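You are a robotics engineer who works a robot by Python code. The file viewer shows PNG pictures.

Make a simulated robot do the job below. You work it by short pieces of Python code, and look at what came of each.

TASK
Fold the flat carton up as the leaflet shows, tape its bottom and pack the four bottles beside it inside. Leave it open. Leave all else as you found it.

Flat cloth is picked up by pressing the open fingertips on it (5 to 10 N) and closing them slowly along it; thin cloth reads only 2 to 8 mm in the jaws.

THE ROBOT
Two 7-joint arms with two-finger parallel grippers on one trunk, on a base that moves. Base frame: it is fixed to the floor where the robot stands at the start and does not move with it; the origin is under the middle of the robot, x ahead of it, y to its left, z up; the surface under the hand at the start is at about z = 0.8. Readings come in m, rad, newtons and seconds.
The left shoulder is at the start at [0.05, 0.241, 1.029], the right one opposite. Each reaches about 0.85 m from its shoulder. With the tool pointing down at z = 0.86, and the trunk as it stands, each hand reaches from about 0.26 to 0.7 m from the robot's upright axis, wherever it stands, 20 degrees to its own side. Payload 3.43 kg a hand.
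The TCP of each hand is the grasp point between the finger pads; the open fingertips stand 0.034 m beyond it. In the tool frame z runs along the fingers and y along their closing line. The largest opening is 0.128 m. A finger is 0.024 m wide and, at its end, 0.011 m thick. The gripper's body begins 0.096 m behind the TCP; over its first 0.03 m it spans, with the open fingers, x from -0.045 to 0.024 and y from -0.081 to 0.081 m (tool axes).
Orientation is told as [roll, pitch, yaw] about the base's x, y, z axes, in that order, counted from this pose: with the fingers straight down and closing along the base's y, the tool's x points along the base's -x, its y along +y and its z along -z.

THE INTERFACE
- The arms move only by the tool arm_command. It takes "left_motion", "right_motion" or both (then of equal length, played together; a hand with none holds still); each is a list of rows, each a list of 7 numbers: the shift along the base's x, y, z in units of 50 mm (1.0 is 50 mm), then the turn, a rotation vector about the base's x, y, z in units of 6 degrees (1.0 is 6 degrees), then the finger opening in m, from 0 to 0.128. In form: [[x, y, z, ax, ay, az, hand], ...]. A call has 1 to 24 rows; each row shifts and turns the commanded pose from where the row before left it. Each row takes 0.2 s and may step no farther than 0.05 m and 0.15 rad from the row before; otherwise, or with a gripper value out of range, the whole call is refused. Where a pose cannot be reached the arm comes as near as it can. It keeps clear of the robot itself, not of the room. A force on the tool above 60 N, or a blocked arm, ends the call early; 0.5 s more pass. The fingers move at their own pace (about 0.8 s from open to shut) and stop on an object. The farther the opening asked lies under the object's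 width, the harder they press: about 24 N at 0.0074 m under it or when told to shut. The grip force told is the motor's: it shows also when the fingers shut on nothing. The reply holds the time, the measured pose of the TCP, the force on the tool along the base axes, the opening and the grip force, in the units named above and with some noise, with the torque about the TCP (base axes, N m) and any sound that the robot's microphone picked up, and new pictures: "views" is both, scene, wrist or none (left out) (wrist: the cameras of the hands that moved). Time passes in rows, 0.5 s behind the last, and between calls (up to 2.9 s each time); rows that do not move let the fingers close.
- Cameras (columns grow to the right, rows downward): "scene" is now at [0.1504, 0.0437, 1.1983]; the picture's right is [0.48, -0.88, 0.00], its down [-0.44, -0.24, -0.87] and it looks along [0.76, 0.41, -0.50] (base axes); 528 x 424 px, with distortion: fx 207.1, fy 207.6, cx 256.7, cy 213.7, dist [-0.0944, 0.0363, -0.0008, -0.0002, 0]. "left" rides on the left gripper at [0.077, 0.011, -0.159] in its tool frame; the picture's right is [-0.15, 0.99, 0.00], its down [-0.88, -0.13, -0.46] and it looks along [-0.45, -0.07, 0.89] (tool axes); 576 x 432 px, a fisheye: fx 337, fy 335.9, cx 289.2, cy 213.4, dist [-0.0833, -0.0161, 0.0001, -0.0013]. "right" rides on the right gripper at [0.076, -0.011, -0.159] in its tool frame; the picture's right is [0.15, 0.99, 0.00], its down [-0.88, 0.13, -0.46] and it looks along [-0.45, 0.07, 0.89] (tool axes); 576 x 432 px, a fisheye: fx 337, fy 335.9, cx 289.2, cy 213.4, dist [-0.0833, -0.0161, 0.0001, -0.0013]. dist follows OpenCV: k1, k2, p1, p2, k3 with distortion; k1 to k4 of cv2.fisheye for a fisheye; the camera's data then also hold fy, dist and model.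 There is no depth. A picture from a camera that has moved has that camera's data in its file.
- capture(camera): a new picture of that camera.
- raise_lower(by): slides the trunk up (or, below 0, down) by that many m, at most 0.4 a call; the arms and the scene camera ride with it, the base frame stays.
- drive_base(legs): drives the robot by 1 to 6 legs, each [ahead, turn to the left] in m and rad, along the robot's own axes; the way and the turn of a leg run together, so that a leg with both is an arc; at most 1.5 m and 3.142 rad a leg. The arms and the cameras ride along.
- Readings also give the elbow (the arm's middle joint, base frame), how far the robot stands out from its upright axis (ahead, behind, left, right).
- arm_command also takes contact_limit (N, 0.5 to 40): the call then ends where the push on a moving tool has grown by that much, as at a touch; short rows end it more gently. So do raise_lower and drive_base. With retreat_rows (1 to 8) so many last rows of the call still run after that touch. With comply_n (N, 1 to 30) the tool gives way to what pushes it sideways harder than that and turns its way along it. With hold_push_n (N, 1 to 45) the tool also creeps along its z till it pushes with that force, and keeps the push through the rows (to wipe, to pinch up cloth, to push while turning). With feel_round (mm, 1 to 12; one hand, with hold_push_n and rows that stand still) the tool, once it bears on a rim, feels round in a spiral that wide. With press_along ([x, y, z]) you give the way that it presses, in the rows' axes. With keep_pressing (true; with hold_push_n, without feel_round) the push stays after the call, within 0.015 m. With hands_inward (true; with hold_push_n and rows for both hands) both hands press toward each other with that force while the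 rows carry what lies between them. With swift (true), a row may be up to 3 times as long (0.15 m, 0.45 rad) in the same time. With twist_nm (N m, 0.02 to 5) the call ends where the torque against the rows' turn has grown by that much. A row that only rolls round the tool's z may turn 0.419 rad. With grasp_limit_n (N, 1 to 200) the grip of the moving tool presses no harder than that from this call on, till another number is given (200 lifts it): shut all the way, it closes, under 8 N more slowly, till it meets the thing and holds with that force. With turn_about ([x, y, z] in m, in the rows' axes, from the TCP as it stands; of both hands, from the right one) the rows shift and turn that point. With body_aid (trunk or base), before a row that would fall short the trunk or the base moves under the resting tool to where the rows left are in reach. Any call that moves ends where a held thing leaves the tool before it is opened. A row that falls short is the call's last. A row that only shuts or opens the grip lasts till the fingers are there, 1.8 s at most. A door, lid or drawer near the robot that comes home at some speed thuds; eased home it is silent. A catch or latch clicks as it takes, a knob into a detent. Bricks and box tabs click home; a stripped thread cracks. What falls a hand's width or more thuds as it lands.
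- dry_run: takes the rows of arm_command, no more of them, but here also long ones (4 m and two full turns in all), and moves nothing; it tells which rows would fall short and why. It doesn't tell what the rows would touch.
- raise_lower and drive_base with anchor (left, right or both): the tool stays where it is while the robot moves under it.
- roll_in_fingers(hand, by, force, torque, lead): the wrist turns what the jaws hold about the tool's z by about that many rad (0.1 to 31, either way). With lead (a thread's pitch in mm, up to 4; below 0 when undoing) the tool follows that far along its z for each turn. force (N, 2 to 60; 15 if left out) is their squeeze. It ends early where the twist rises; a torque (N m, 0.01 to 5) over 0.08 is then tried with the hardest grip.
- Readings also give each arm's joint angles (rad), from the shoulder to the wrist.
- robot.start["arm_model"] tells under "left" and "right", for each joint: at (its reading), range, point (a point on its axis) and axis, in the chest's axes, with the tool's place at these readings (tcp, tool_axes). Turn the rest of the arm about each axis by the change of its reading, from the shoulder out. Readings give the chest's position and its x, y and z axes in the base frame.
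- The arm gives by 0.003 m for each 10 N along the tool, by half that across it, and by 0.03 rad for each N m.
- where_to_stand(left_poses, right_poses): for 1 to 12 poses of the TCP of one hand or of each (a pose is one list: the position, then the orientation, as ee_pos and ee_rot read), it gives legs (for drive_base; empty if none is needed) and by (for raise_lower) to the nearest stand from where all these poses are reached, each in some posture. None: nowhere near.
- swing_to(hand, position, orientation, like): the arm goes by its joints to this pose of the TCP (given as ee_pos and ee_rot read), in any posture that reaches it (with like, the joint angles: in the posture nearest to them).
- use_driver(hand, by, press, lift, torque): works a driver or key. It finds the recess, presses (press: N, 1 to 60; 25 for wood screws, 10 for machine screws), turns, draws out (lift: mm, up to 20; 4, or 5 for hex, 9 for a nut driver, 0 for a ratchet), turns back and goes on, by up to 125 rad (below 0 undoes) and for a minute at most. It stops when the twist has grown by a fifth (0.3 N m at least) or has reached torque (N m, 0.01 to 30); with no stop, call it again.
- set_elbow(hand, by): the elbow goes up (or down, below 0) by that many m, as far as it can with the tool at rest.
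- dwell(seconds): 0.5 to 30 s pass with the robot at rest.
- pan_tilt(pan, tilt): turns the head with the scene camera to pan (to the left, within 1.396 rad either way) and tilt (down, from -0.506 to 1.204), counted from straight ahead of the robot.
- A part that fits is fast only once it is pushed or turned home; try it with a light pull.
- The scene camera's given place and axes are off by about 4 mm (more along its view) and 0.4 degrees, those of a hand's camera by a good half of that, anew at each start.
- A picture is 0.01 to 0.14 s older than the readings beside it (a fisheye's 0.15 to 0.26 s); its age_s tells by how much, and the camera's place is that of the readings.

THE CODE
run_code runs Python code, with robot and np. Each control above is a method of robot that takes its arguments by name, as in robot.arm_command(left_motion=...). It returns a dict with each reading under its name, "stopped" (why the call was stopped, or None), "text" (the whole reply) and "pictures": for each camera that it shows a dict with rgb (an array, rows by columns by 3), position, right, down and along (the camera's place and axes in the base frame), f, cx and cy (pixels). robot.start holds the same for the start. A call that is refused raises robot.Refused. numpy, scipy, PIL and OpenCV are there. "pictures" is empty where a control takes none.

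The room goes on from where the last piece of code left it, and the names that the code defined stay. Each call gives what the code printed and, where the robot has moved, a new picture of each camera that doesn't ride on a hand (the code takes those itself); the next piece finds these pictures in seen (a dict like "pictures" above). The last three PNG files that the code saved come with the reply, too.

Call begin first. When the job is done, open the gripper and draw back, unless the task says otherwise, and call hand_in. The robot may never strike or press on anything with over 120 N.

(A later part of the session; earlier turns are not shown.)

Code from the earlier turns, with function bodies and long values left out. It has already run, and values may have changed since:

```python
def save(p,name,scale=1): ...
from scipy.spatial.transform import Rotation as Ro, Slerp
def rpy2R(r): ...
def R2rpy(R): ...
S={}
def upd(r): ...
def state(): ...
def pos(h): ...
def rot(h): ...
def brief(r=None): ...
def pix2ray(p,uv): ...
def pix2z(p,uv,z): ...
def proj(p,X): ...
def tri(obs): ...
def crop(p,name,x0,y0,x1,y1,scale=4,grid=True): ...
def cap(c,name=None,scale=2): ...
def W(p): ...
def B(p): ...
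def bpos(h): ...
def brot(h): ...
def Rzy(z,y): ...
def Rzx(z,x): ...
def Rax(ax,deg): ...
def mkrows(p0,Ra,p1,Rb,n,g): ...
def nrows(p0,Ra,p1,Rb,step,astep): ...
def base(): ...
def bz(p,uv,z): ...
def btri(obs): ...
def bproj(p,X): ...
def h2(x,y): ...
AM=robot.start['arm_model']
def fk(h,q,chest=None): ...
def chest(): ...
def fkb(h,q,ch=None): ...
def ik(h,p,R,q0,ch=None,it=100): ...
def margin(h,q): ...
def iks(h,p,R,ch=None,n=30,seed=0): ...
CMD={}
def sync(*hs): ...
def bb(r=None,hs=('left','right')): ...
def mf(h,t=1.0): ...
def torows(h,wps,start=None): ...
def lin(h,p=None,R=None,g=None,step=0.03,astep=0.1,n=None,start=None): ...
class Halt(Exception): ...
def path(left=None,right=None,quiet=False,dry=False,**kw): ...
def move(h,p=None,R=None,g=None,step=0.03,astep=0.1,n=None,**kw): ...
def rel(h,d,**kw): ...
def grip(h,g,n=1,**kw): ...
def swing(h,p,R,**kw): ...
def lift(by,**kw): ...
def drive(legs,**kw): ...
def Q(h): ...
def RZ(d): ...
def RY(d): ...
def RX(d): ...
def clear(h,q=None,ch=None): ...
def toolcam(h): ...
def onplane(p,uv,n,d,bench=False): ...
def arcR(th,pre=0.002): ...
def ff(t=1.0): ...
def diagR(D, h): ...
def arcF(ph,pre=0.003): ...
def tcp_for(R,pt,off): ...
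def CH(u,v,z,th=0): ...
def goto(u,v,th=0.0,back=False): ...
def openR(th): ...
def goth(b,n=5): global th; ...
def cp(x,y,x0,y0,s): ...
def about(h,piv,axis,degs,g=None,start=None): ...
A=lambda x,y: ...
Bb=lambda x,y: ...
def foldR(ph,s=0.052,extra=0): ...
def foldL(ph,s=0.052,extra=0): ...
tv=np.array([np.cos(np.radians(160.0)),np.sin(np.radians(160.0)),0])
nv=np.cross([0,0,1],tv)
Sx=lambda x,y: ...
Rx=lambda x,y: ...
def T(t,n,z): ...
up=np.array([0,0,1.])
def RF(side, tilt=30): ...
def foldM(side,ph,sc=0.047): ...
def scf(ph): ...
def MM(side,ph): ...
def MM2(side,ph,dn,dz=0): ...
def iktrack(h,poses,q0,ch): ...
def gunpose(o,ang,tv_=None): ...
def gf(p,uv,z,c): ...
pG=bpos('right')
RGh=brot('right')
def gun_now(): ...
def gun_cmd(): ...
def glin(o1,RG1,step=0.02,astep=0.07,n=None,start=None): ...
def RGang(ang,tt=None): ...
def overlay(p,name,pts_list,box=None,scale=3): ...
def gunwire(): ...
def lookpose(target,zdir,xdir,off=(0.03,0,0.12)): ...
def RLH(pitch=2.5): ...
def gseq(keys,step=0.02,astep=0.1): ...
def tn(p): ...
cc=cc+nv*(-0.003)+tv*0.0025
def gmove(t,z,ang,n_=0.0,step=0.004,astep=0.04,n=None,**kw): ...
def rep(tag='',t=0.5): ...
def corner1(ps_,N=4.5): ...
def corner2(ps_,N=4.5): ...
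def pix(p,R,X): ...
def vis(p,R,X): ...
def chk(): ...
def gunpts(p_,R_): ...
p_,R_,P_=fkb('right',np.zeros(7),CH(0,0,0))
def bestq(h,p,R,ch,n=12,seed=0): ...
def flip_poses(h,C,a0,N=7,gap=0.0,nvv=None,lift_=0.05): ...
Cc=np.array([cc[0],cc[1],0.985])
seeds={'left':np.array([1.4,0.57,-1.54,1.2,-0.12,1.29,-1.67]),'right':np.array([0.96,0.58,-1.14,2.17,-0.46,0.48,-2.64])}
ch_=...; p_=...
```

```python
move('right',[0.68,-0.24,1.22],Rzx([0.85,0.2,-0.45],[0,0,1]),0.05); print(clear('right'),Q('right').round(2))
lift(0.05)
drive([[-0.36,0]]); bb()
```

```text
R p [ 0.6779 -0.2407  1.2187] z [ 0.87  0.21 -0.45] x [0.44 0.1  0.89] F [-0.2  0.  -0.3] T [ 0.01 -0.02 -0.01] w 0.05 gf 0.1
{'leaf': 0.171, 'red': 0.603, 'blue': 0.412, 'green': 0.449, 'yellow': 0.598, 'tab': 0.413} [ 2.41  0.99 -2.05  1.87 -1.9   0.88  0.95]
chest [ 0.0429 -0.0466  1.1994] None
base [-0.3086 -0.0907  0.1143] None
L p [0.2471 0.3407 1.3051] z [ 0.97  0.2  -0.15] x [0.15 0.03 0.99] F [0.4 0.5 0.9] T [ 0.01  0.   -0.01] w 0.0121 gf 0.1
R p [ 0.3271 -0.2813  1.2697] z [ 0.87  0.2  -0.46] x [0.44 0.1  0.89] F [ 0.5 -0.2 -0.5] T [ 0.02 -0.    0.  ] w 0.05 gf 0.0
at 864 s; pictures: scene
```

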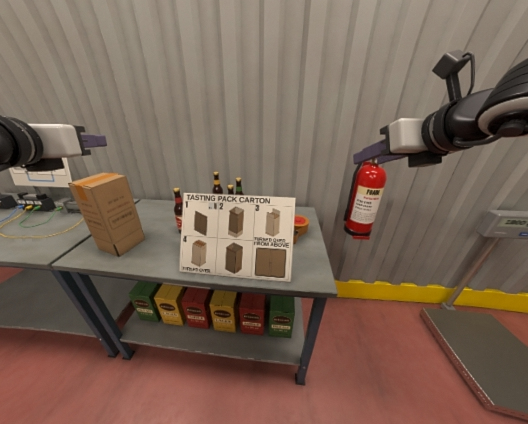

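```python
chF=CH(0.015,0.72,1.20,-8); c_,Rc_=chest()
def tolocal(p,R,ch):  # pose planned for chest ch -> same pose relative to the present chest
    c0,Rc0=chest(); M=Rc0@ch[1].T; return c0+M@(np.array(p)-ch[0]),M@R
PRE={}
for h_ in('left','right'):
    p_,R_=flip_poses(h_,np.array([cc[0]-0.02,cc[1],1.23]),0,gap=0.05)[0]
    q_,e_=iktrack(h_,[(p_,R_)]*3,seeds[h_],chF)[-1]; PRE[h_]=(p_,R_,q_); print(h_,q_.round(2),e_,tolocal(p_,R_,chF)[0])
for h_ in('left','right'):
    p_,R_,q_=PRE[h_]; swing(h_,*tolocal(p_,R_,chF),like=[float(x) for x in q_]); print(Q(h_).round(2))
```

```text
left [ 1.57  0.83 -1.47  1.18 -0.05  1.43 -1.47] 3.432999465742227e-05 [0.1827 0.1136 1.2284]
right [ 1.26  1.31 -1.11  1.93 -0.2   0.78 -1.32] 5.449242533344e-05 [ 0.1552 -0.1902  1.2284]
code138:10: UserWarning: Gimbal lock detected. Setting third angle to zero since it is not possible to uniquely determine all angles.
  p_,R_,q_=PRE[h_]; swing(h_,*tolocal(p_,R_,chF),like=[float(x) for x in q_]); print(Q(h_).round(2))
L p [0.1817 0.1124 1.2297] z [-0.09 -1.   -0.  ] x [ 0. -0.  1.] F [-0.5 -0.1  0.6] T [0.01 0.01 0.01] w 0.0121 gf 0.2
[ 1.77  0.82 -1.81  1.18  0.16  1.44 -1.61]
R p [ 0.1558 -0.1896  1.2288] z [0.09 1.   0.  ] x [-0. -0.  1.] F [0.4 0.4 0.2] T [ 0.01  0.01 -0.02] w 0.05 gf 0.1
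[ 1.65  1.34 -1.58  1.93 -0.02  0.77 -1.48]
at 873 s; pictures: scene
```

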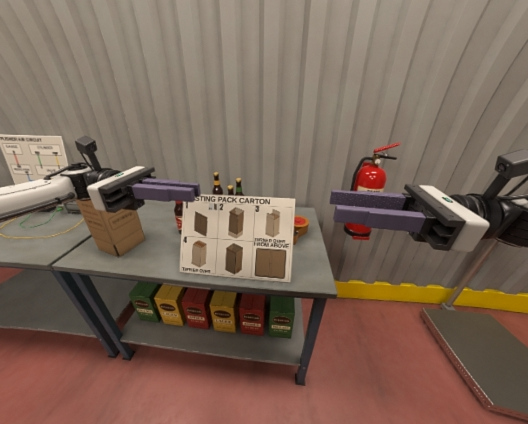

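```python
print([(k,S[k]) for k in S if 'out' in k])
goto(-0.29,0.763,np.radians(-8)); bb()
```

```text
[('stands out', [0.605, 0.28, 0.52, 0.6]), ('right hand out of reach, approached as far as the arm can', 'row 5 (row 5: joint 4 at its end (1 is at the shoulder); short by 0.009 m and 0.017 rad)'), ("right joints allow a turn about the tool's z of", [2.094, -4.014]), ("left joints allow a turn about the tool's z of", [4.363, -1.92]), ('left hand out of reach, approached as far as the arm can', 'row 5 (row 5: joint 6 at its end (1 is at the shoulder); short by 0.011 m and 0.0 rad)')]
base [-0.2798  0.7548 -0.1977] None
L p [0.2503 0.7951 1.2283] z [-0.4  -0.92 -0.  ] x [-0. -0.  1.] F [-0.3 -0.4  0.7] T [-0.02  0.02 -0.01] w 0.0121 gf 0.0
R p [0.1278 0.5144 1.2277] z [0.4  0.92 0.  ] x [ 0. -0.  1.] F [ 0.1 -0.8 -0.3] T [-0.01  0.01  0.  ] w 0.05 gf 0.2
at 886 s; pictures: scene
```

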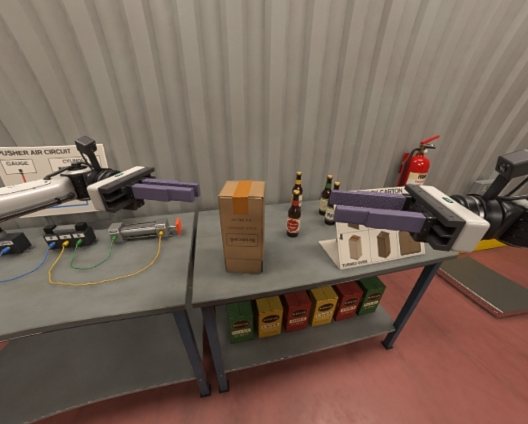

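```python
drive([[0,0.06],[0.295,0]]); bb(); print(clear('right'))
ps=cap('scene'); crop(ps,'s.png',190,200,350,380,6)
pl=cap('left','l.png'); pr=cap('right','r.png')
```

```text
base [ 0.0081  0.7168 -0.1477] None
L p [0.5369 0.7821 1.2283] z [-0.35 -0.94 -0.  ] x [-0. -0.  1.] F [-0.1  1.5 -0.1] T [ 0.   -0.01  0.02] w 0.0121 gf 0.1
R p [0.4296 0.4968 1.2286] z [0.35 0.94 0.  ] x [ 0. -0.  1.] F [ 0.8 -0.  -0.1] T [ 0.02 -0.    0.  ] w 0.05 gf 0.2
{'leaf': 0.147, 'red': 0.243, 'blue': 0.347, 'green': 0.433, 'yellow': 0.462, 'tab': 0.378}
at 889 s; pictures: scene, s.png, l.png, r.png
```

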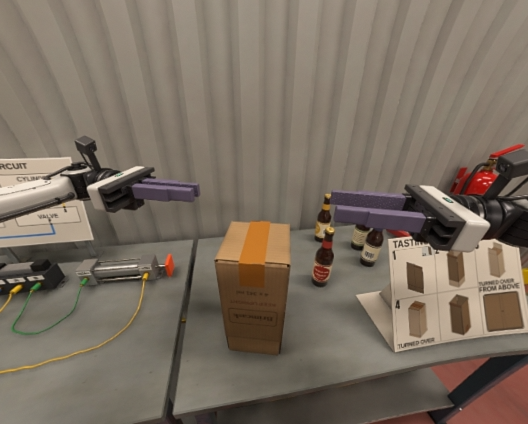

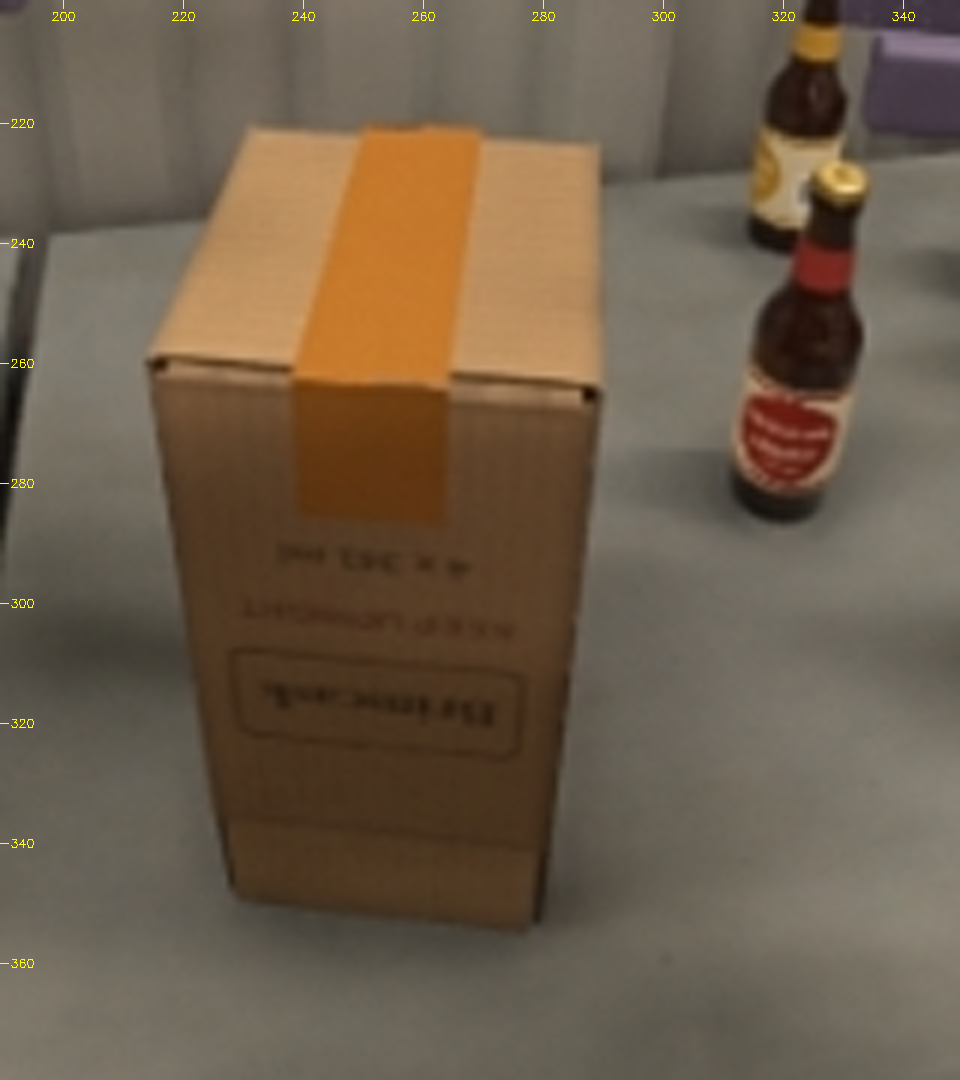

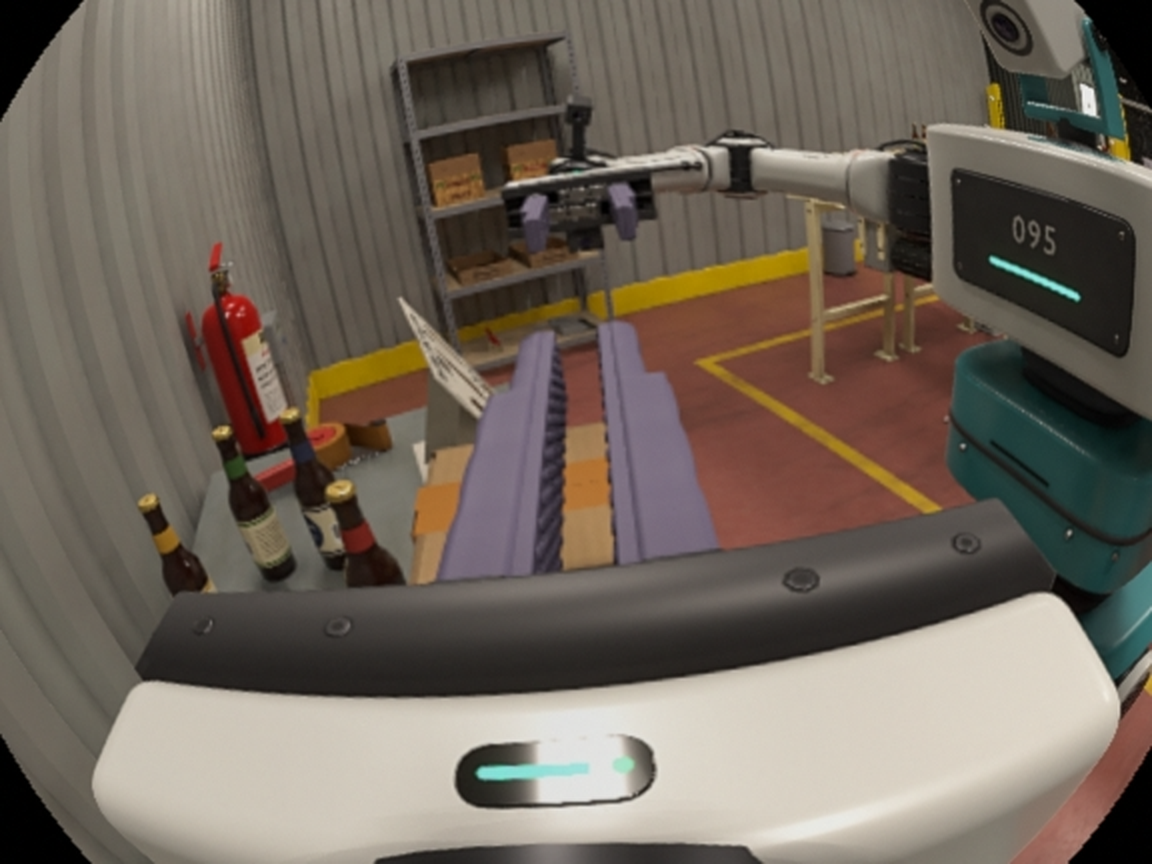

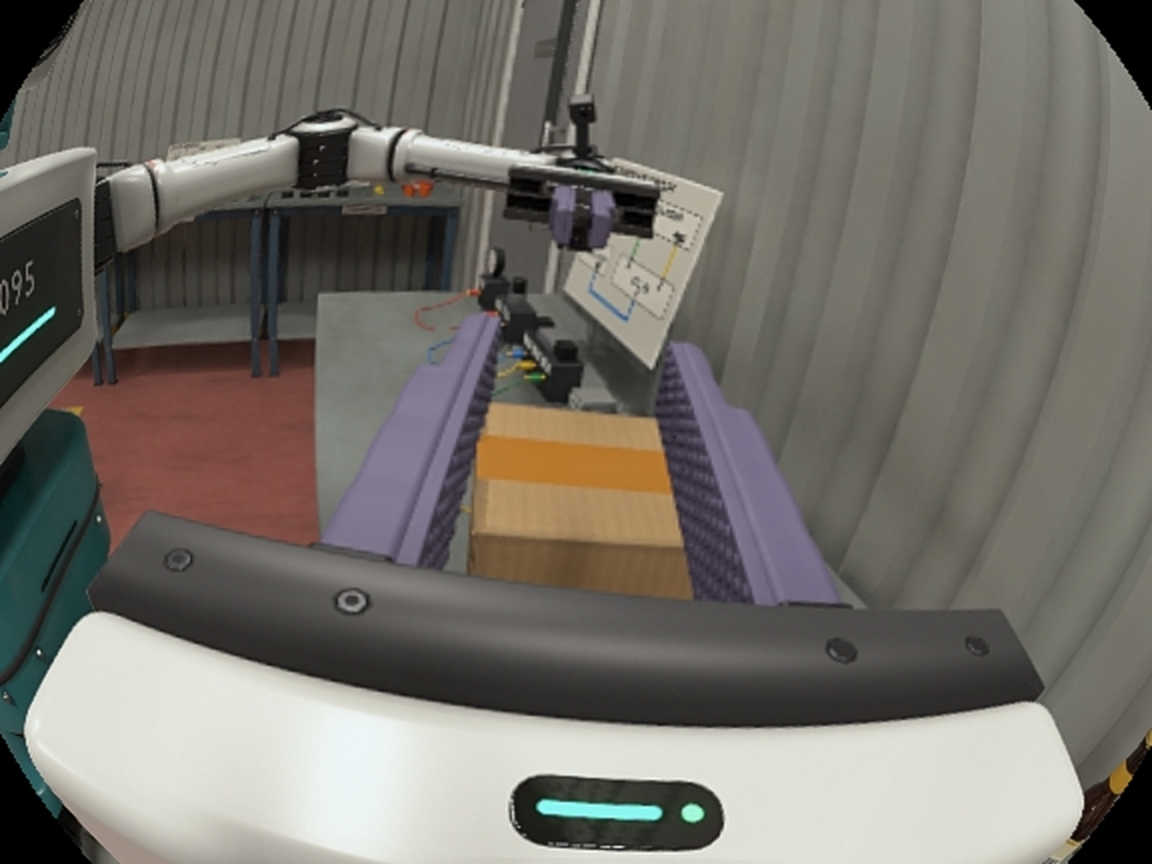

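```python
K=[bz(ps,cp(x,y,190,200,6),1.117) for x,y in((148,358),(603,388),(600,146),(250,127))]
for k_ in K: print(np.round(k_,4),tn(np.ravel(k_)))
print('cyl',bz(ps,(170,268),0.83),bz(ps,(80,275),0.83),bz(ps,(147,282),0.82))
path(left=lin('left',T(0,-0.15,0.04),Rzx(nv,up),0.11),right=lin('right',T(0,0.15,0.04),Rzx(-nv,up),0.11,n=4)); robot.dwell(seconds=0.5)
pl=cap('left','l.png'); pr=cap('right','r.png')
```

```text
[[0.4736 0.7276 1.117 ]] [ 0.0618 -0.0632  0.    ]
[[0.4403 0.5918 1.117 ]] [0.0466 0.0758 0.    ]
[[0.5755 0.5538 1.117 ]] [-0.0934  0.0653  0.    ]
[[0.6105 0.6908 1.117 ]] [-0.0794 -0.0754  0.    ]
cyl [[0.7827 0.9322 0.83  ]] [[0.7837 1.2612 0.83  ]] [[0.7302 1.0045 0.82  ]]
L p [0.5602 0.7854 1.1564] z [-0.34 -0.94  0.  ] x [0. 0. 1.] F [ 0.2 -0.   0. ] T [-0.01 -0.    0.  ] w 0.11 gf 0.1
R p [0.4593 0.5068 1.1567] z [0.34 0.94 0.  ] x [-0. -0.  1.] F [ 0.8 -0.1 -0.4] T [ 0.   -0.01  0.04] w 0.11 gf 0.0
at 892 s; pictures: scene, l.png, r.png
```

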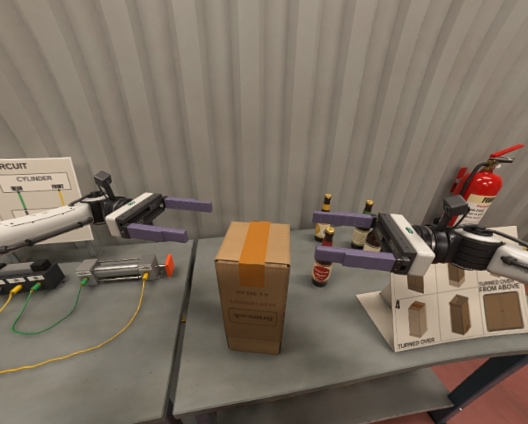

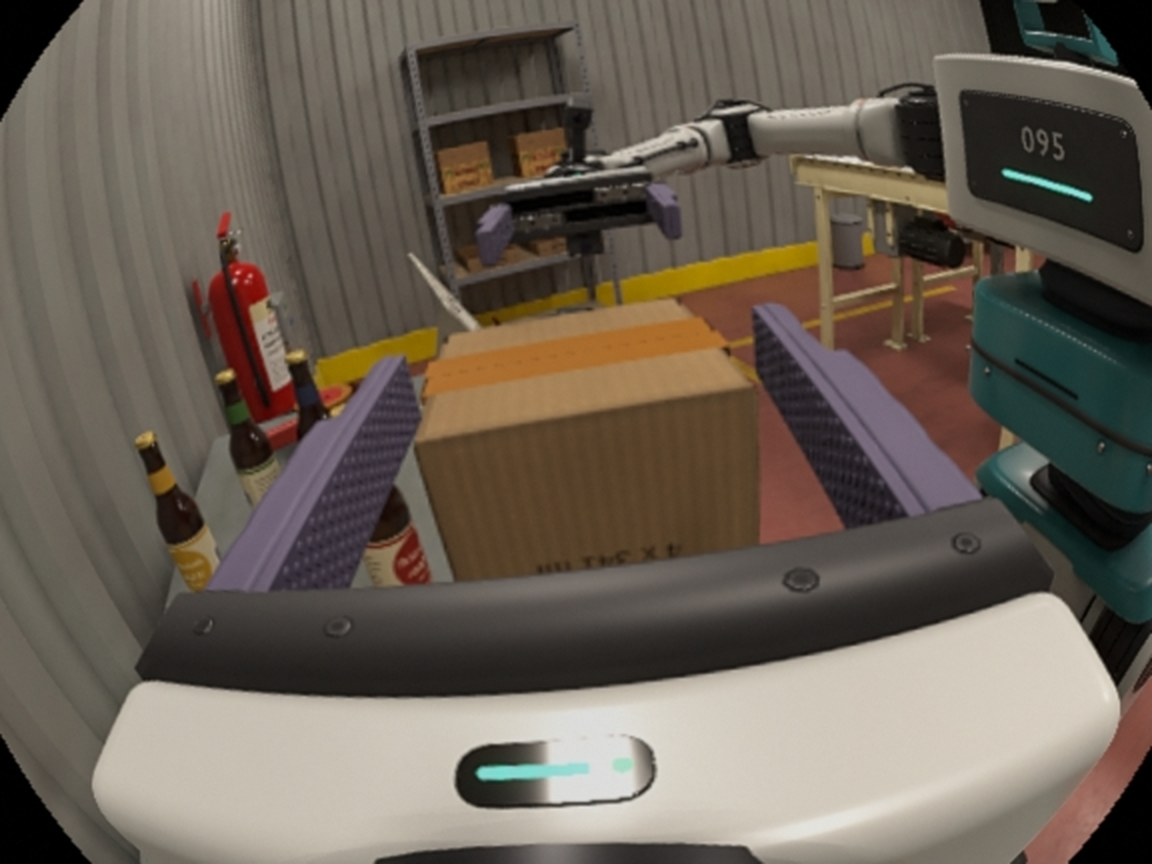

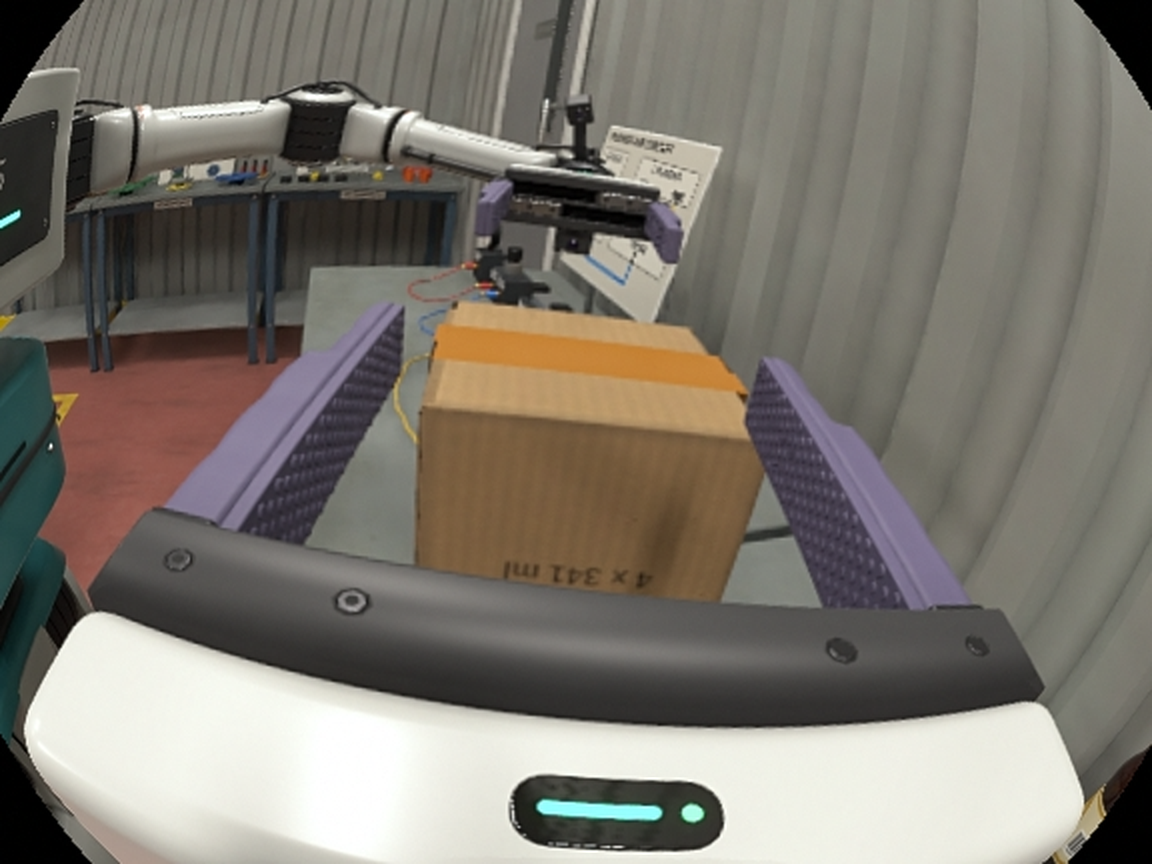

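```python
Lc=[(756,386),(680,299),(449,334),(417,438)]   # near-left, near-right, far-right, far-left
Rc2=[(454,303),(421,406),(759,443),(687,326)]
Sc=[(148,358),(603,388),(600,146),(250,127)]
K=[]
for a_,b_,s_ in zip(Lc,Rc2,Sc):
    x=btri([(pl,h2(*a_)),(pr,h2(*b_))]); print(x, np.ravel(bz(pl,h2(*a_),1.116)).round(4), np.ravel(bz(pr,h2(*b_),1.116)).round(4))
    K.append(np.ravel(x[0] if isinstance(x,tuple) else x)[:3])
K=np.array(K); print(K.mean(0))
for i in range(4):
    d_=K[(i+1)%4]-K[i]; print(np.linalg.norm(d_[:2]).round(4),np.degrees(np.arctan2(d_[1],d_[0])).round(1))
```

```text
(array([0.4676, 0.7269, 1.1159]), [0.0009, 0.0009]) [0.4665 0.7267 1.116 ] [0.4681 0.725  1.116 ]
(array([0.4319, 0.5941, 1.1153]), [0.0005, 0.0005]) [0.4335 0.5964 1.116 ] [0.4313 0.5933 1.116 ]
(array([0.5651, 0.5543, 1.1156]), [0.0014, 0.0014]) [0.5659 0.5525 1.116 ] [0.5622 0.5525 1.116 ]
(array([0.6018, 0.6893, 1.1179]), [0.0004, 0.0004]) [0.6021 0.6846 1.116 ] [0.6045 0.6941 1.116 ]
[0.5166 0.6411 1.1162]
0.1375 -105.1
0.139 -16.7
0.1399 74.8
0.1394 164.3
at 892 s; pictures: none, as the robot has not moved
```

```python
cc=np.array([0.5166,0.6411,0]); ZT=1.116
def setyaw(d):
    global tv,nv
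    tv=RZ(d)@np.array([-1.,0,0]); nv=RZ(d)@np.array([0,-1.,0])
setyaw(-15.5)
print(bproj(ps,np.array([0.532,0.293,1.07])),bproj(ps,np.array([0.383,0.293,0.81])))
HW=0.0695+0.034
wl=lin('left',T(0,-HW-0.012,-0.04),Rzx(nv,up),0.07,n=8); wr=lin('right',T(0,HW+0.012,-0.04),Rzx(-nv,up),0.07,n=8)
path(left=wl,right=wr,dry=True)
q_,e_=ik('right',*wr[-1][:2],Q('right')); print(clear('right',q_))
```

```text
[[390.615  240.2817]] [[396.8297 355.1552]]
every row is in reach
{'leaf': 0.049, 'red': 0.103, 'blue': 0.272, 'green': 0.358, 'yellow': 0.366, 'tab': 0.226}
at 892 s; pictures: scene
```

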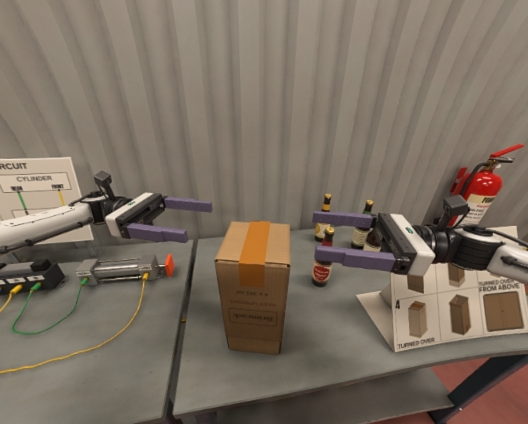

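```python
grip('left',0.07,1,quiet=True); grip('right',0.07,3,quiet=True)
path(left=lin('left',T(0,-HW-0.012,-0.04),Rzx(nv,up),0.07,n=8),right=lin('right',T(0,HW+0.012,-0.04),Rzx(-nv,up),0.07,n=8))
print(ff(0.5),clear('right'))
path(left=lin('left',T(0,-HW-0.002,-0.04),n=4),right=lin('right',T(0,HW+0.002,-0.04),n=4)); print(ff(0.5),tn(bpos('left')),tn(bpos('right')))
ps=cap('scene'); crop(ps,'s.png',130,190,430,380,4)
```

```text
L p [0.5479 0.7536 1.0761] z [-0.26 -0.96  0.  ] x [0. 0. 1.] F [0.1 0.5 0.3] T [-0.03  0.02  0.04] w 0.0699 gf 0.1
R p [0.4853 0.5311 1.0757] z [0.26 0.96 0.  ] x [-0. -0.  1.] F [ 1.4  0.1 -0.8] T [-0.01  0.02 -0.04] w 0.0702 gf 0.0
(array([ 0.13,  0.34, -0.19]), array([-0.16, -0.28, -0.21])) {'leaf': 0.049, 'red': 0.103, 'blue': 0.272, 'green': 0.358, 'yellow': 0.366, 'tab': 0.225}
L p [0.5444 0.7444 1.0771] z [-0.27 -0.96 -0.  ] x [-0.  0.  1.] F [0.4 1.1 0.7] T [-0.04  0.   -0.01] w 0.0699 gf 0.0
R p [0.4881 0.5385 1.0758] z [ 0.27  0.96 -0.  ] x [0. 0. 1.] F [-0.2 -0.3  0.5] T [0.   0.   0.02] w 0.0702 gf 0.0
(array([ 0.15, -0.18,  0.11]), array([ 0.12, -0.09,  0.29])) [ 0.0008 -0.1071 -0.0391] [ 0.0003  0.1065 -0.0402]
at 899 s; pictures: scene, s.png
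```

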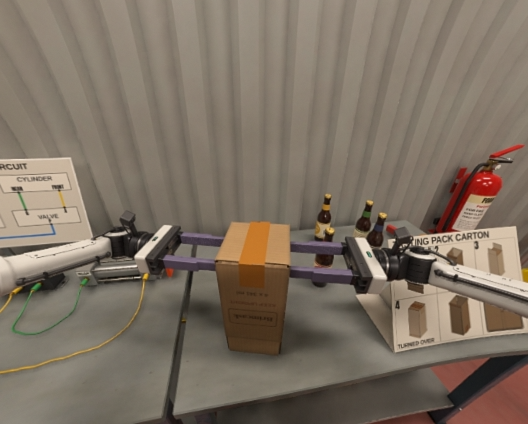

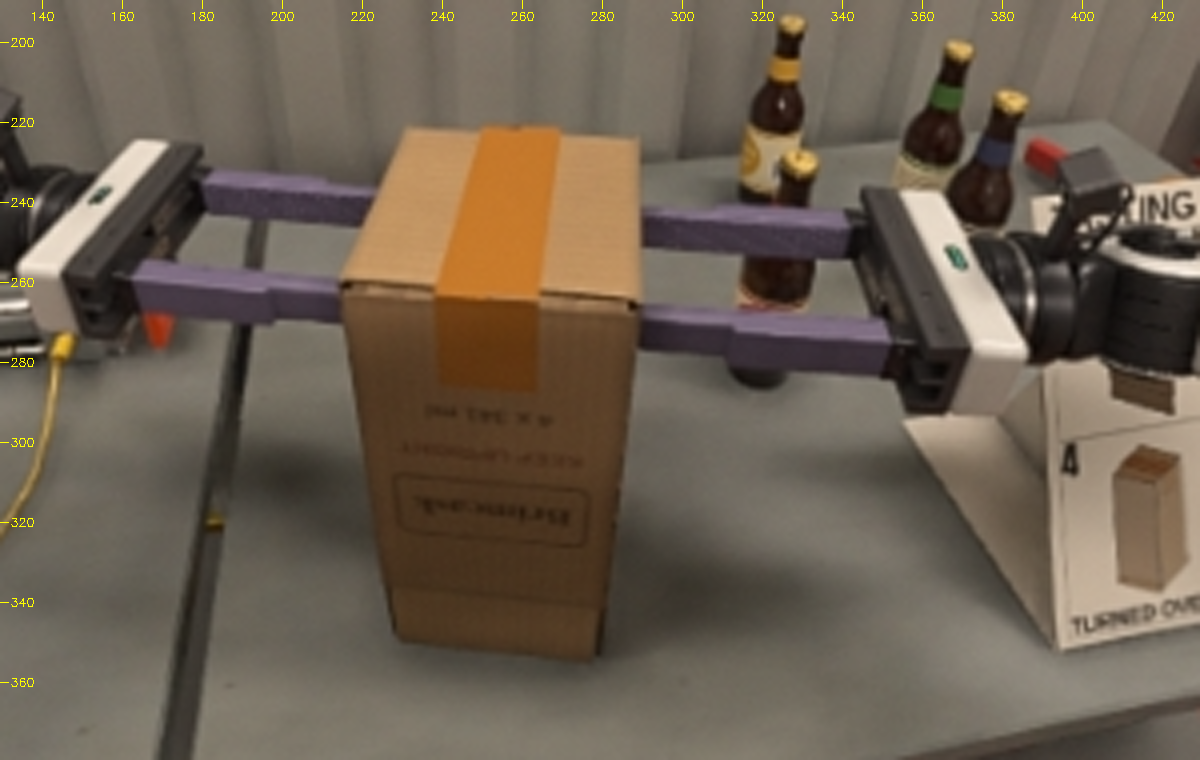

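```python
def mid(): return (bpos('left')+bpos('right'))/2
def both(d=(0,0,0),rv=(0,0,0),n=4,F=6,g=0.07,dry=False,**kw):
    state(); row=[float(x) for x in np.r_[W(np.array(d,float))/n/0.05, W(np.array(rv,float))/n/np.radians(6), g]]
    ta=[float(x) for x in W(mid()-bpos('right'))]
    if dry:
        r=robot.dry_run(left_motion=[row]*n,right_motion=[row]*n,turn_about=ta); print(r['text']); return r
    r=upd(robot.arm_command(left_motion=[row]*n,right_motion=[row]*n,turn_about=ta,hold_push_n=F,hands_inward=True,**kw)); sync(); bb(r)
    fl,fr=ff(0.5); print('mid',mid().round(4),'gap',np.linalg.norm(bpos('left')-bpos('right')).round(4),'Fl',fl,'Fr',fr,'sum',(fl+fr).round(1)); return r
print(W(np.zeros(3)))
both(n=4)
```

```text
[0. 0. 0.]
L p [0.5432 0.7416 1.0777] z [-0.26 -0.96  0.  ] x [0. 0. 1.] F [1.1 5.9 0.4] T [-0.02 -0.02 -0.1 ] w 0.0702 gf 0.9
R p [0.4898 0.54   1.0765] z [0.27 0.96 0.  ] x [-0.  0.  1.] F [-0.9 -5.4  0.2] T [-0.01 -0.01  0.11] w 0.0702 gf 0.0
mid [0.5165 0.6408 1.0771] gap 0.2086 Fl [ 1.78  5.23 -0.15] Fr [-1.27 -5.55  0.43] sum [ 0.5 -0.3  0.3]
at 902 s; pictures: scene
```

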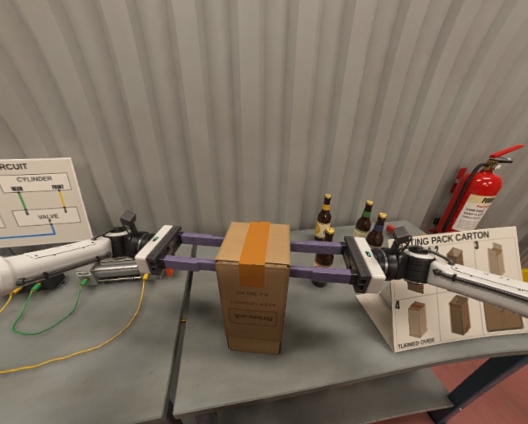

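```python
both((0,0,0.025),n=6,F=7)
ps=cap('scene'); crop(ps,'s.png',130,190,430,380,4)
```

```text
L p [0.5435 0.7413 1.1013] z [-0.27 -0.96 -0.  ] x [ 0. -0.  1.] F [ 1.3  6.9 -0.5] T [-0.01  0.03 -0.12] w 0.0702 gf 0.4
R p [0.4912 0.5397 1.1008] z [0.27 0.96 0.  ] x [-0. -0.  1.] F [-1.1 -7.1  0.2] T [-0.01  0.01  0.06] w 0.0702 gf 0.0
mid [0.5173 0.6406 1.101 ] gap 0.2083 Fl [ 1.47  6.65 -0.8 ] Fr [-1.56 -6.84 -0.59] sum [-0.1 -0.2 -1.4]
at 905 s; pictures: scene, s.png
```

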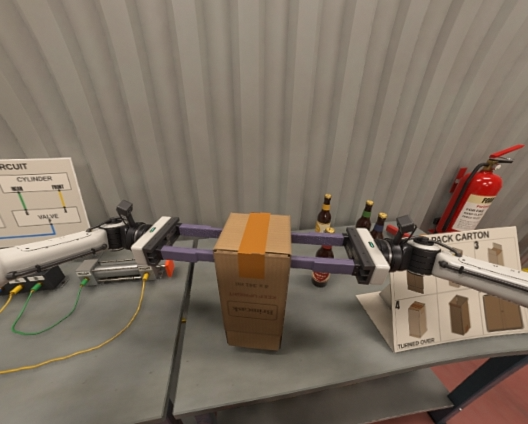

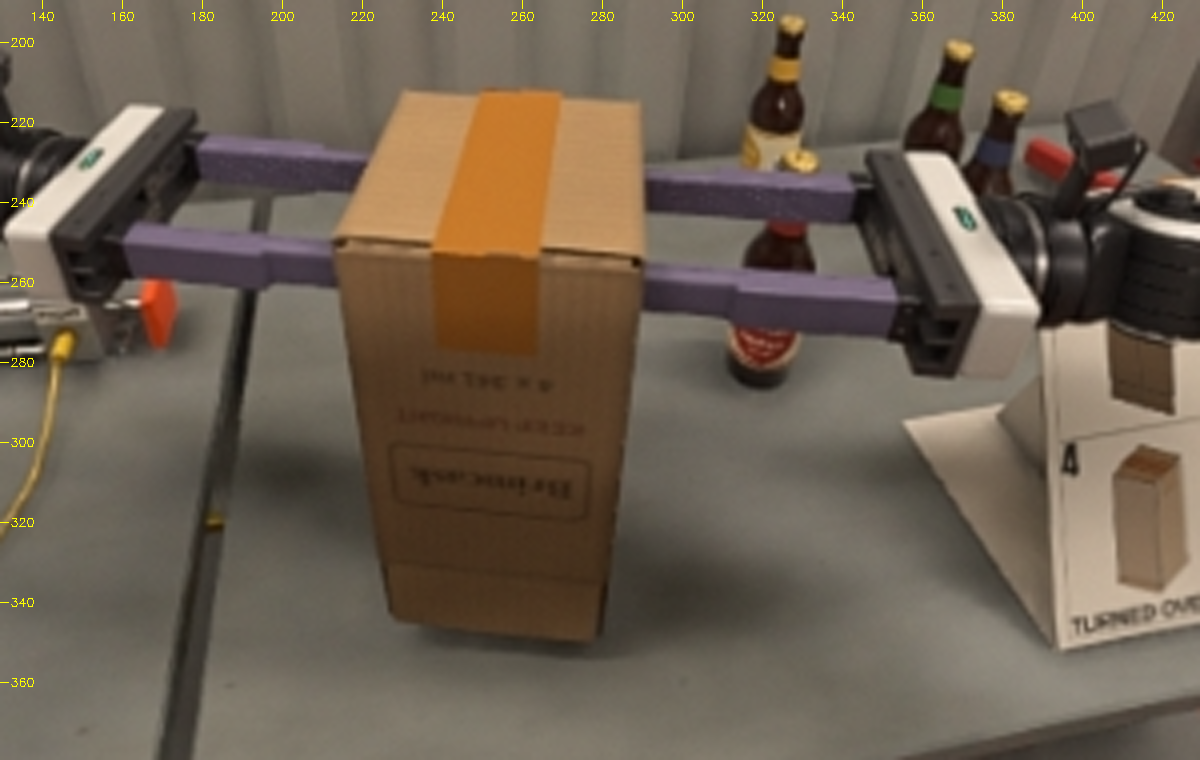

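```python
d_=np.array([0.485,0.695,0])-mid()*[1,1,0]
r=both(d_,(0,0,np.radians(-4.5)),n=10,dry=True)
if 'every row' in r['text']:
    both(d_,(0,0,np.radians(-4.5)),n=10,F=7)
    both((0,0,1.0775-mid()[2]),n=8,F=7)
```

```text
every row is in reach
L p [0.5193 0.7933 1.1015] z [-0.34 -0.94 -0.  ] x [ 0. -0.  1.] F [ 1.3  6.  -1.6] T [ 0.03 -0.03 -0.09] w 0.0701 gf 0.0
R p [0.452  0.5965 1.1002] z [ 0.34  0.94 -0.  ] x [ 0. -0.  1.] F [-1.9 -7.1 -0.1] T [0.04 0.01 0.07] w 0.0702 gf 0.1
mid [0.4857 0.695  1.1008] gap 0.2081 Fl [ 1.72  6.19 -0.94] Fr [-1.51 -6.1  -0.27] sum [ 0.2  0.1 -1.2]
L p [0.5196 0.7944 1.077 ] z [-0.34 -0.94 -0.  ] x [ 0. -0.  1.] F [ 3.3  8.4 -0.9] T [-0.   -0.02 -0.16] w 0.0701 gf 0.3
R p [0.4519 0.5961 1.0783] z [ 0.34  0.94 -0.  ] x [ 0. -0.  1.] F [-2.5 -8.6 -0.9] T [0.03 0.02 0.1 ] w 0.0702 gf 0.1
mid [0.4852 0.6955 1.0774] gap 0.2102 Fl [ 1.99  7.73 -0.56] Fr [-2.69 -7.42 -0.7 ] sum [-0.7  0.3 -1.3]
at 913 s; pictures: scene
```

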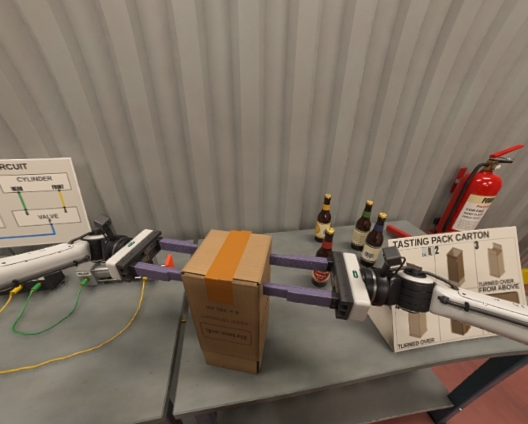

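```python
both((0,0,-0.0015),n=3,F=6)
cc=mid()*[1,1,0]; setyaw(-20)
path(left=lin('left',bpos('left')-nv*0.014,n=6),right=lin('right',bpos('right')+nv*0.014,n=6))
def Rroll(h,a): return Rzx(nv if h=='left' else -nv,Ro.from_rotvec(nv*np.radians(a)).apply(up))
ZC=0.975-ZT
wl=lin('left',T(0,-HW-0.012,ZC),Rroll('left',-48),0.07,n=20); wr=lin('right',T(0,HW+0.012,ZC),Rroll('right',-132),0.07,n=20)
path(left=wl,right=wr,dry=True)
q_=Q('right')
for p_,R_,g_ in wr[3::4]:
    q_,e_=ik('right',p_,R_,q_); print(q_.round(2),clear('right',q_))
```

```text
L p [0.5196 0.7935 1.0769] z [-0.34 -0.94 -0.  ] x [ 0.01 -0.    1.  ] F [0.3 4.7 0. ] T [-0.04  0.01 -0.1 ] w 0.0701 gf 0.3
R p [0.4514 0.5972 1.0768] z [ 0.34  0.94 -0.  ] x [0. 0. 1.] F [-1.9 -4.   0. ] T [ 0.    0.   -0.03] w 0.0702 gf 0.2
mid [0.4853 0.6957 1.0768] gap 0.2078 Fl [1.41 6.29 0.08] Fr [-1.29 -5.62 -0.16] sum [ 0.1  0.7 -0.1]
L p [0.5237 0.8052 1.0783] z [-0.34 -0.94 -0.  ] x [ 0. -0.  1.] F [ 1.  -0.3 -0.5] T [-0.05  0.01  0.01] w 0.0701 gf 0.1
R p [0.4454 0.5857 1.0768] z [ 0.34  0.94 -0.  ] x [0. 0. 1.] F [0.2 0.6 0. ] T [0.01 0.03 0.01] w 0.0702 gf 0.1
every row is in reach
[ 1.21  1.07 -1.61  1.9   0.18  0.56 -1.65] {'leaf': 0.105, 'red': 0.164, 'blue': 0.344, 'green': 0.429, 'yellow': 0.43, 'tab': 0.181}
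[ 1.25  1.05 -1.72  1.87  0.29  0.59 -1.32] {'leaf': 0.097, 'red': 0.175, 'blue': 0.334, 'green': 0.426, 'yellow': 0.442, 'tab': 0.142}
[ 1.28  1.02 -1.83  1.83  0.4   0.63 -0.99] {'leaf': 0.088, 'red': 0.157, 'blue': 0.313, 'green': 0.402, 'yellow': 0.418, 'tab': 0.115}
[ 1.32  0.98 -1.93  1.79  0.5   0.67 -0.65] {'leaf': 0.081, 'red': 0.147, 'blue': 0.304, 'green': 0.395, 'yellow': 0.411, 'tab': 0.1}
[ 1.34  0.93 -2.04  1.74  0.6   0.72 -0.29] {'leaf': 0.072, 'red': 0.159, 'blue': 0.317, 'green': 0.41, 'yellow': 0.426, 'tab': 0.094}
at 917 s; pictures: scene
```

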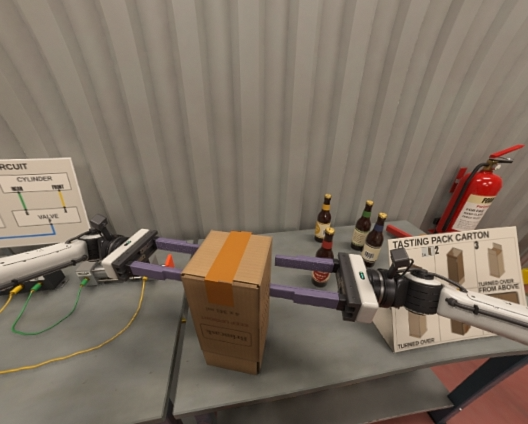

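```python
path(left=wl,right=wr); print(Q('left').round(2),Q('right').round(2),clear('right'),clear('left'))
path(left=lin('left',T(0,-HW-0.002,ZC),n=4),right=lin('right',T(0,HW+0.002,ZC),n=4)); print(ff(0.5),tn(bpos('left')),tn(bpos('right')))
both((0,0,0.06),nv*np.pi,n=24,dry=True)
ps=cap('scene'); crop(ps,'s.png',100,190,400,400,4)
```

```text
L p [0.5236 0.802  0.9762] z [-0.34 -0.94  0.  ] x [ 0.7  -0.25  0.67] F [-0.1 -0.3  0.1] T [ 0.01  0.04 -0.03] w 0.0701 gf 0.0
R p [0.4446 0.5871 0.9756] z [ 0.34  0.94 -0.01] x [ 0.7  -0.26 -0.67] F [-0.   0.6 -0.4] T [-0.02  0.02  0.  ] w 0.0702 gf 0.0
[ 1.3   0.7  -1.92  0.92  0.17  1.56 -1.29] [ 1.33  0.94 -2.01  1.75  0.56  0.71 -0.27] {'leaf': 0.072, 'red': 0.16, 'blue': 0.318, 'green': 0.41, 'yellow': 0.427, 'tab': 0.094} {'leaf': 0.556, 'red': 0.433, 'blue': 0.678, 'green': 0.721, 'yellow': 0.621, 'tab': 0.085}
L p [0.5198 0.7926 0.9754] z [-0.34 -0.94  0.  ] x [ 0.69 -0.25  0.67] F [ 0.7  1.8 -0.4] T [ 0.02 -0.02  0.05] w 0.0701 gf 0.1
R p [0.4477 0.5973 0.9735] z [ 0.34  0.94 -0.  ] x [ 0.7  -0.26 -0.67] F [-0.8 -1.5  0. ] T [ 0.08 -0.   -0.05] w 0.0704 gf 0.7
(array([ 0.68,  1.33, -0.04]), array([-1.04, -1.73,  0.79])) [ 0.0007 -0.1028 -0.1406] [ 0.0017  0.1053 -0.1427]
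left hand would fall short: row 20, 21, 22, 23, 24 (row 20: joint 6, 7 at its end (1 is at the shoulder); short by 0.002 m and 0.07 rad; another posture of the arm reaches the last pose; with body_aid the robot looks for a place from which the rows are in reach)
at 924 s; pictures: scene, s.png
```

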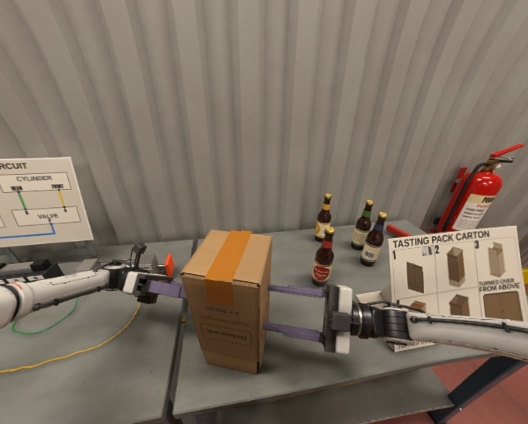

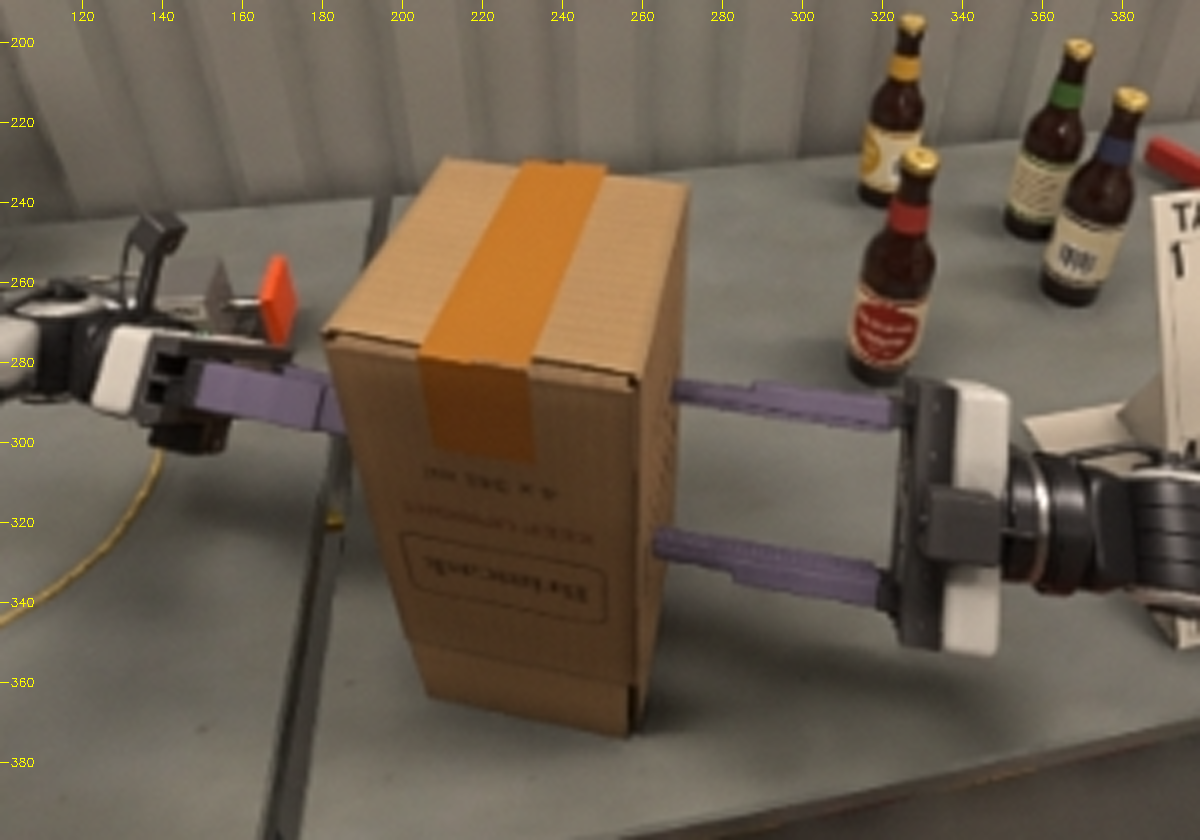

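```python
path(left=lin('left',T(0,-HW-0.012,ZC),n=4),right=lin('right',T(0,HW+0.008,ZC),n=4))
move('left',None,Rroll('left',-132),0.07); print(Q('left').round(2),clear('left'))
path(left=lin('left',T(0,-HW-0.003,ZC),n=4),right=lin('right',T(0,HW+0.003,ZC),n=4)); print(ff(0.5),tn(bpos('left')),tn(bpos('right')))
both((0,0,0.06),nv*np.pi,n=24,dry=True)
both((0,0,-0.03),nv*np.pi,n=24,dry=True)
```

```text
L p [0.5239 0.8019 0.9752] z [-0.34 -0.94  0.  ] x [ 0.69 -0.25  0.67] F [ 0.7 -0.5  0. ] T [ 0.   -0.01 -0.02] w 0.0701 gf 0.2
R p [0.4458 0.5918 0.9751] z [ 0.34  0.94 -0.01] x [ 0.7  -0.26 -0.66] F [-0.6 -0.2  1.2] T [-0.03  0.01  0.03] w 0.0702 gf 0.1
L p [0.5238 0.8026 0.9772] z [-0.34 -0.94  0.01] x [ 0.7  -0.26 -0.67] F [ 0.5  0.6 -0.5] T [ 0.    0.02 -0.03] w 0.0701 gf 0.0
[ 1.4   0.66 -2.17  0.92  0.35  1.59  0.09] {'leaf': 0.558, 'red': 0.435, 'blue': 0.68, 'green': 0.723, 'yellow': 0.629, 'tab': 0.094}
L p [0.5213 0.7946 0.9755] z [-0.34 -0.94  0.  ] x [ 0.7  -0.26 -0.66] F [-0.6  0.1  0.5] T [-0.01 -0.01  0.  ] w 0.0701 gf 0.1
R p [0.447  0.598  0.9741] z [ 0.34  0.94 -0.01] x [ 0.7  -0.26 -0.67] F [-0.9  0.3  0.1] T [ 0.01 -0.01  0.  ] w 0.0702 gf 0.1
(array([-0.12, -0.23,  0.24]), array([-0.35, -0.11, -0.05])) [ 0.     -0.1052 -0.1406] [ 0.0026  0.1049 -0.1419]
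every row is in reach
every row is in reach
at 931 s; pictures: scene
```

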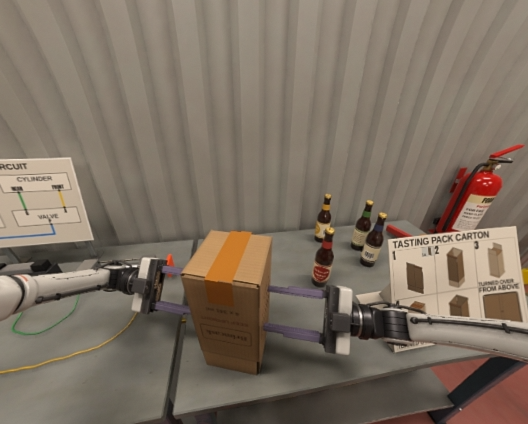

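```python
both(n=4,F=8)
RL0,RR0,M0=brot('left'),brot('right'),mid()
both((0,0,0.05),n=8,F=8)
both((0,0,0),nv*np.pi/3,n=12,F=8)
ps=cap('scene'); crop(ps,'s.png',100,190,400,420,4)
```

```text
L p [0.5194 0.7929 0.9748] z [-0.34 -0.94  0.  ] x [ 0.7  -0.26 -0.66] F [2.4 7.3 0.3] T [ 0.09  0.04 -0.02] w 0.0701 gf 0.0
R p [0.4479 0.5972 0.9751] z [ 0.34  0.94 -0.  ] x [ 0.7  -0.26 -0.67] F [-2.9 -8.4  0.5] T [ 0.1  -0.03  0.08] w 0.07 gf 0.4
mid [0.4836 0.6951 0.975 ] gap 0.2084 Fl [3.16 8.22 1.08] Fr [-3.25 -8.17  0.66] sum [-0.1  0.1  1.7]
L p [0.5209 0.7931 1.025 ] z [-0.34 -0.94  0.  ] x [ 0.71 -0.25 -0.66] F [ 3.1  7.4 -1.4] T [ 0.01 -0.04 -0.01] w 0.0701 gf 0.0
R p [0.4485 0.5972 1.023 ] z [ 0.34  0.94 -0.01] x [ 0.7  -0.26 -0.66] F [-1.9 -7.6 -0.5] T [0.05 0.02 0.01] w 0.07 gf 0.5
mid [0.4847 0.6952 1.024 ] gap 0.2089 Fl [ 2.98  7.31 -0.97] Fr [-2.43 -8.14  0.29] sum [ 0.5 -0.8 -0.7]
L p [0.5201 0.7943 1.0248] z [-0.34 -0.94  0.  ] x [ 0.89 -0.32  0.31] F [ 3.4  7.8 -0.8] T [-0.   -0.04  0.  ] w 0.0701 gf 0.0
R p [0.4498 0.5979 1.0235] z [ 0.34  0.94 -0.  ] x [ 0.89 -0.33  0.31] F [-2.9 -8.   0.8] T [ 0.14 -0.02  0.09] w 0.07 gf 0.1
mid [0.485  0.696  1.0242] gap 0.2087 Fl [ 3.6   7.06 -1.58] Fr [-2.73 -7.7   0.2 ] sum [ 0.9 -0.6 -1.4]
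at 941 s; pictures: scene, s.png
```

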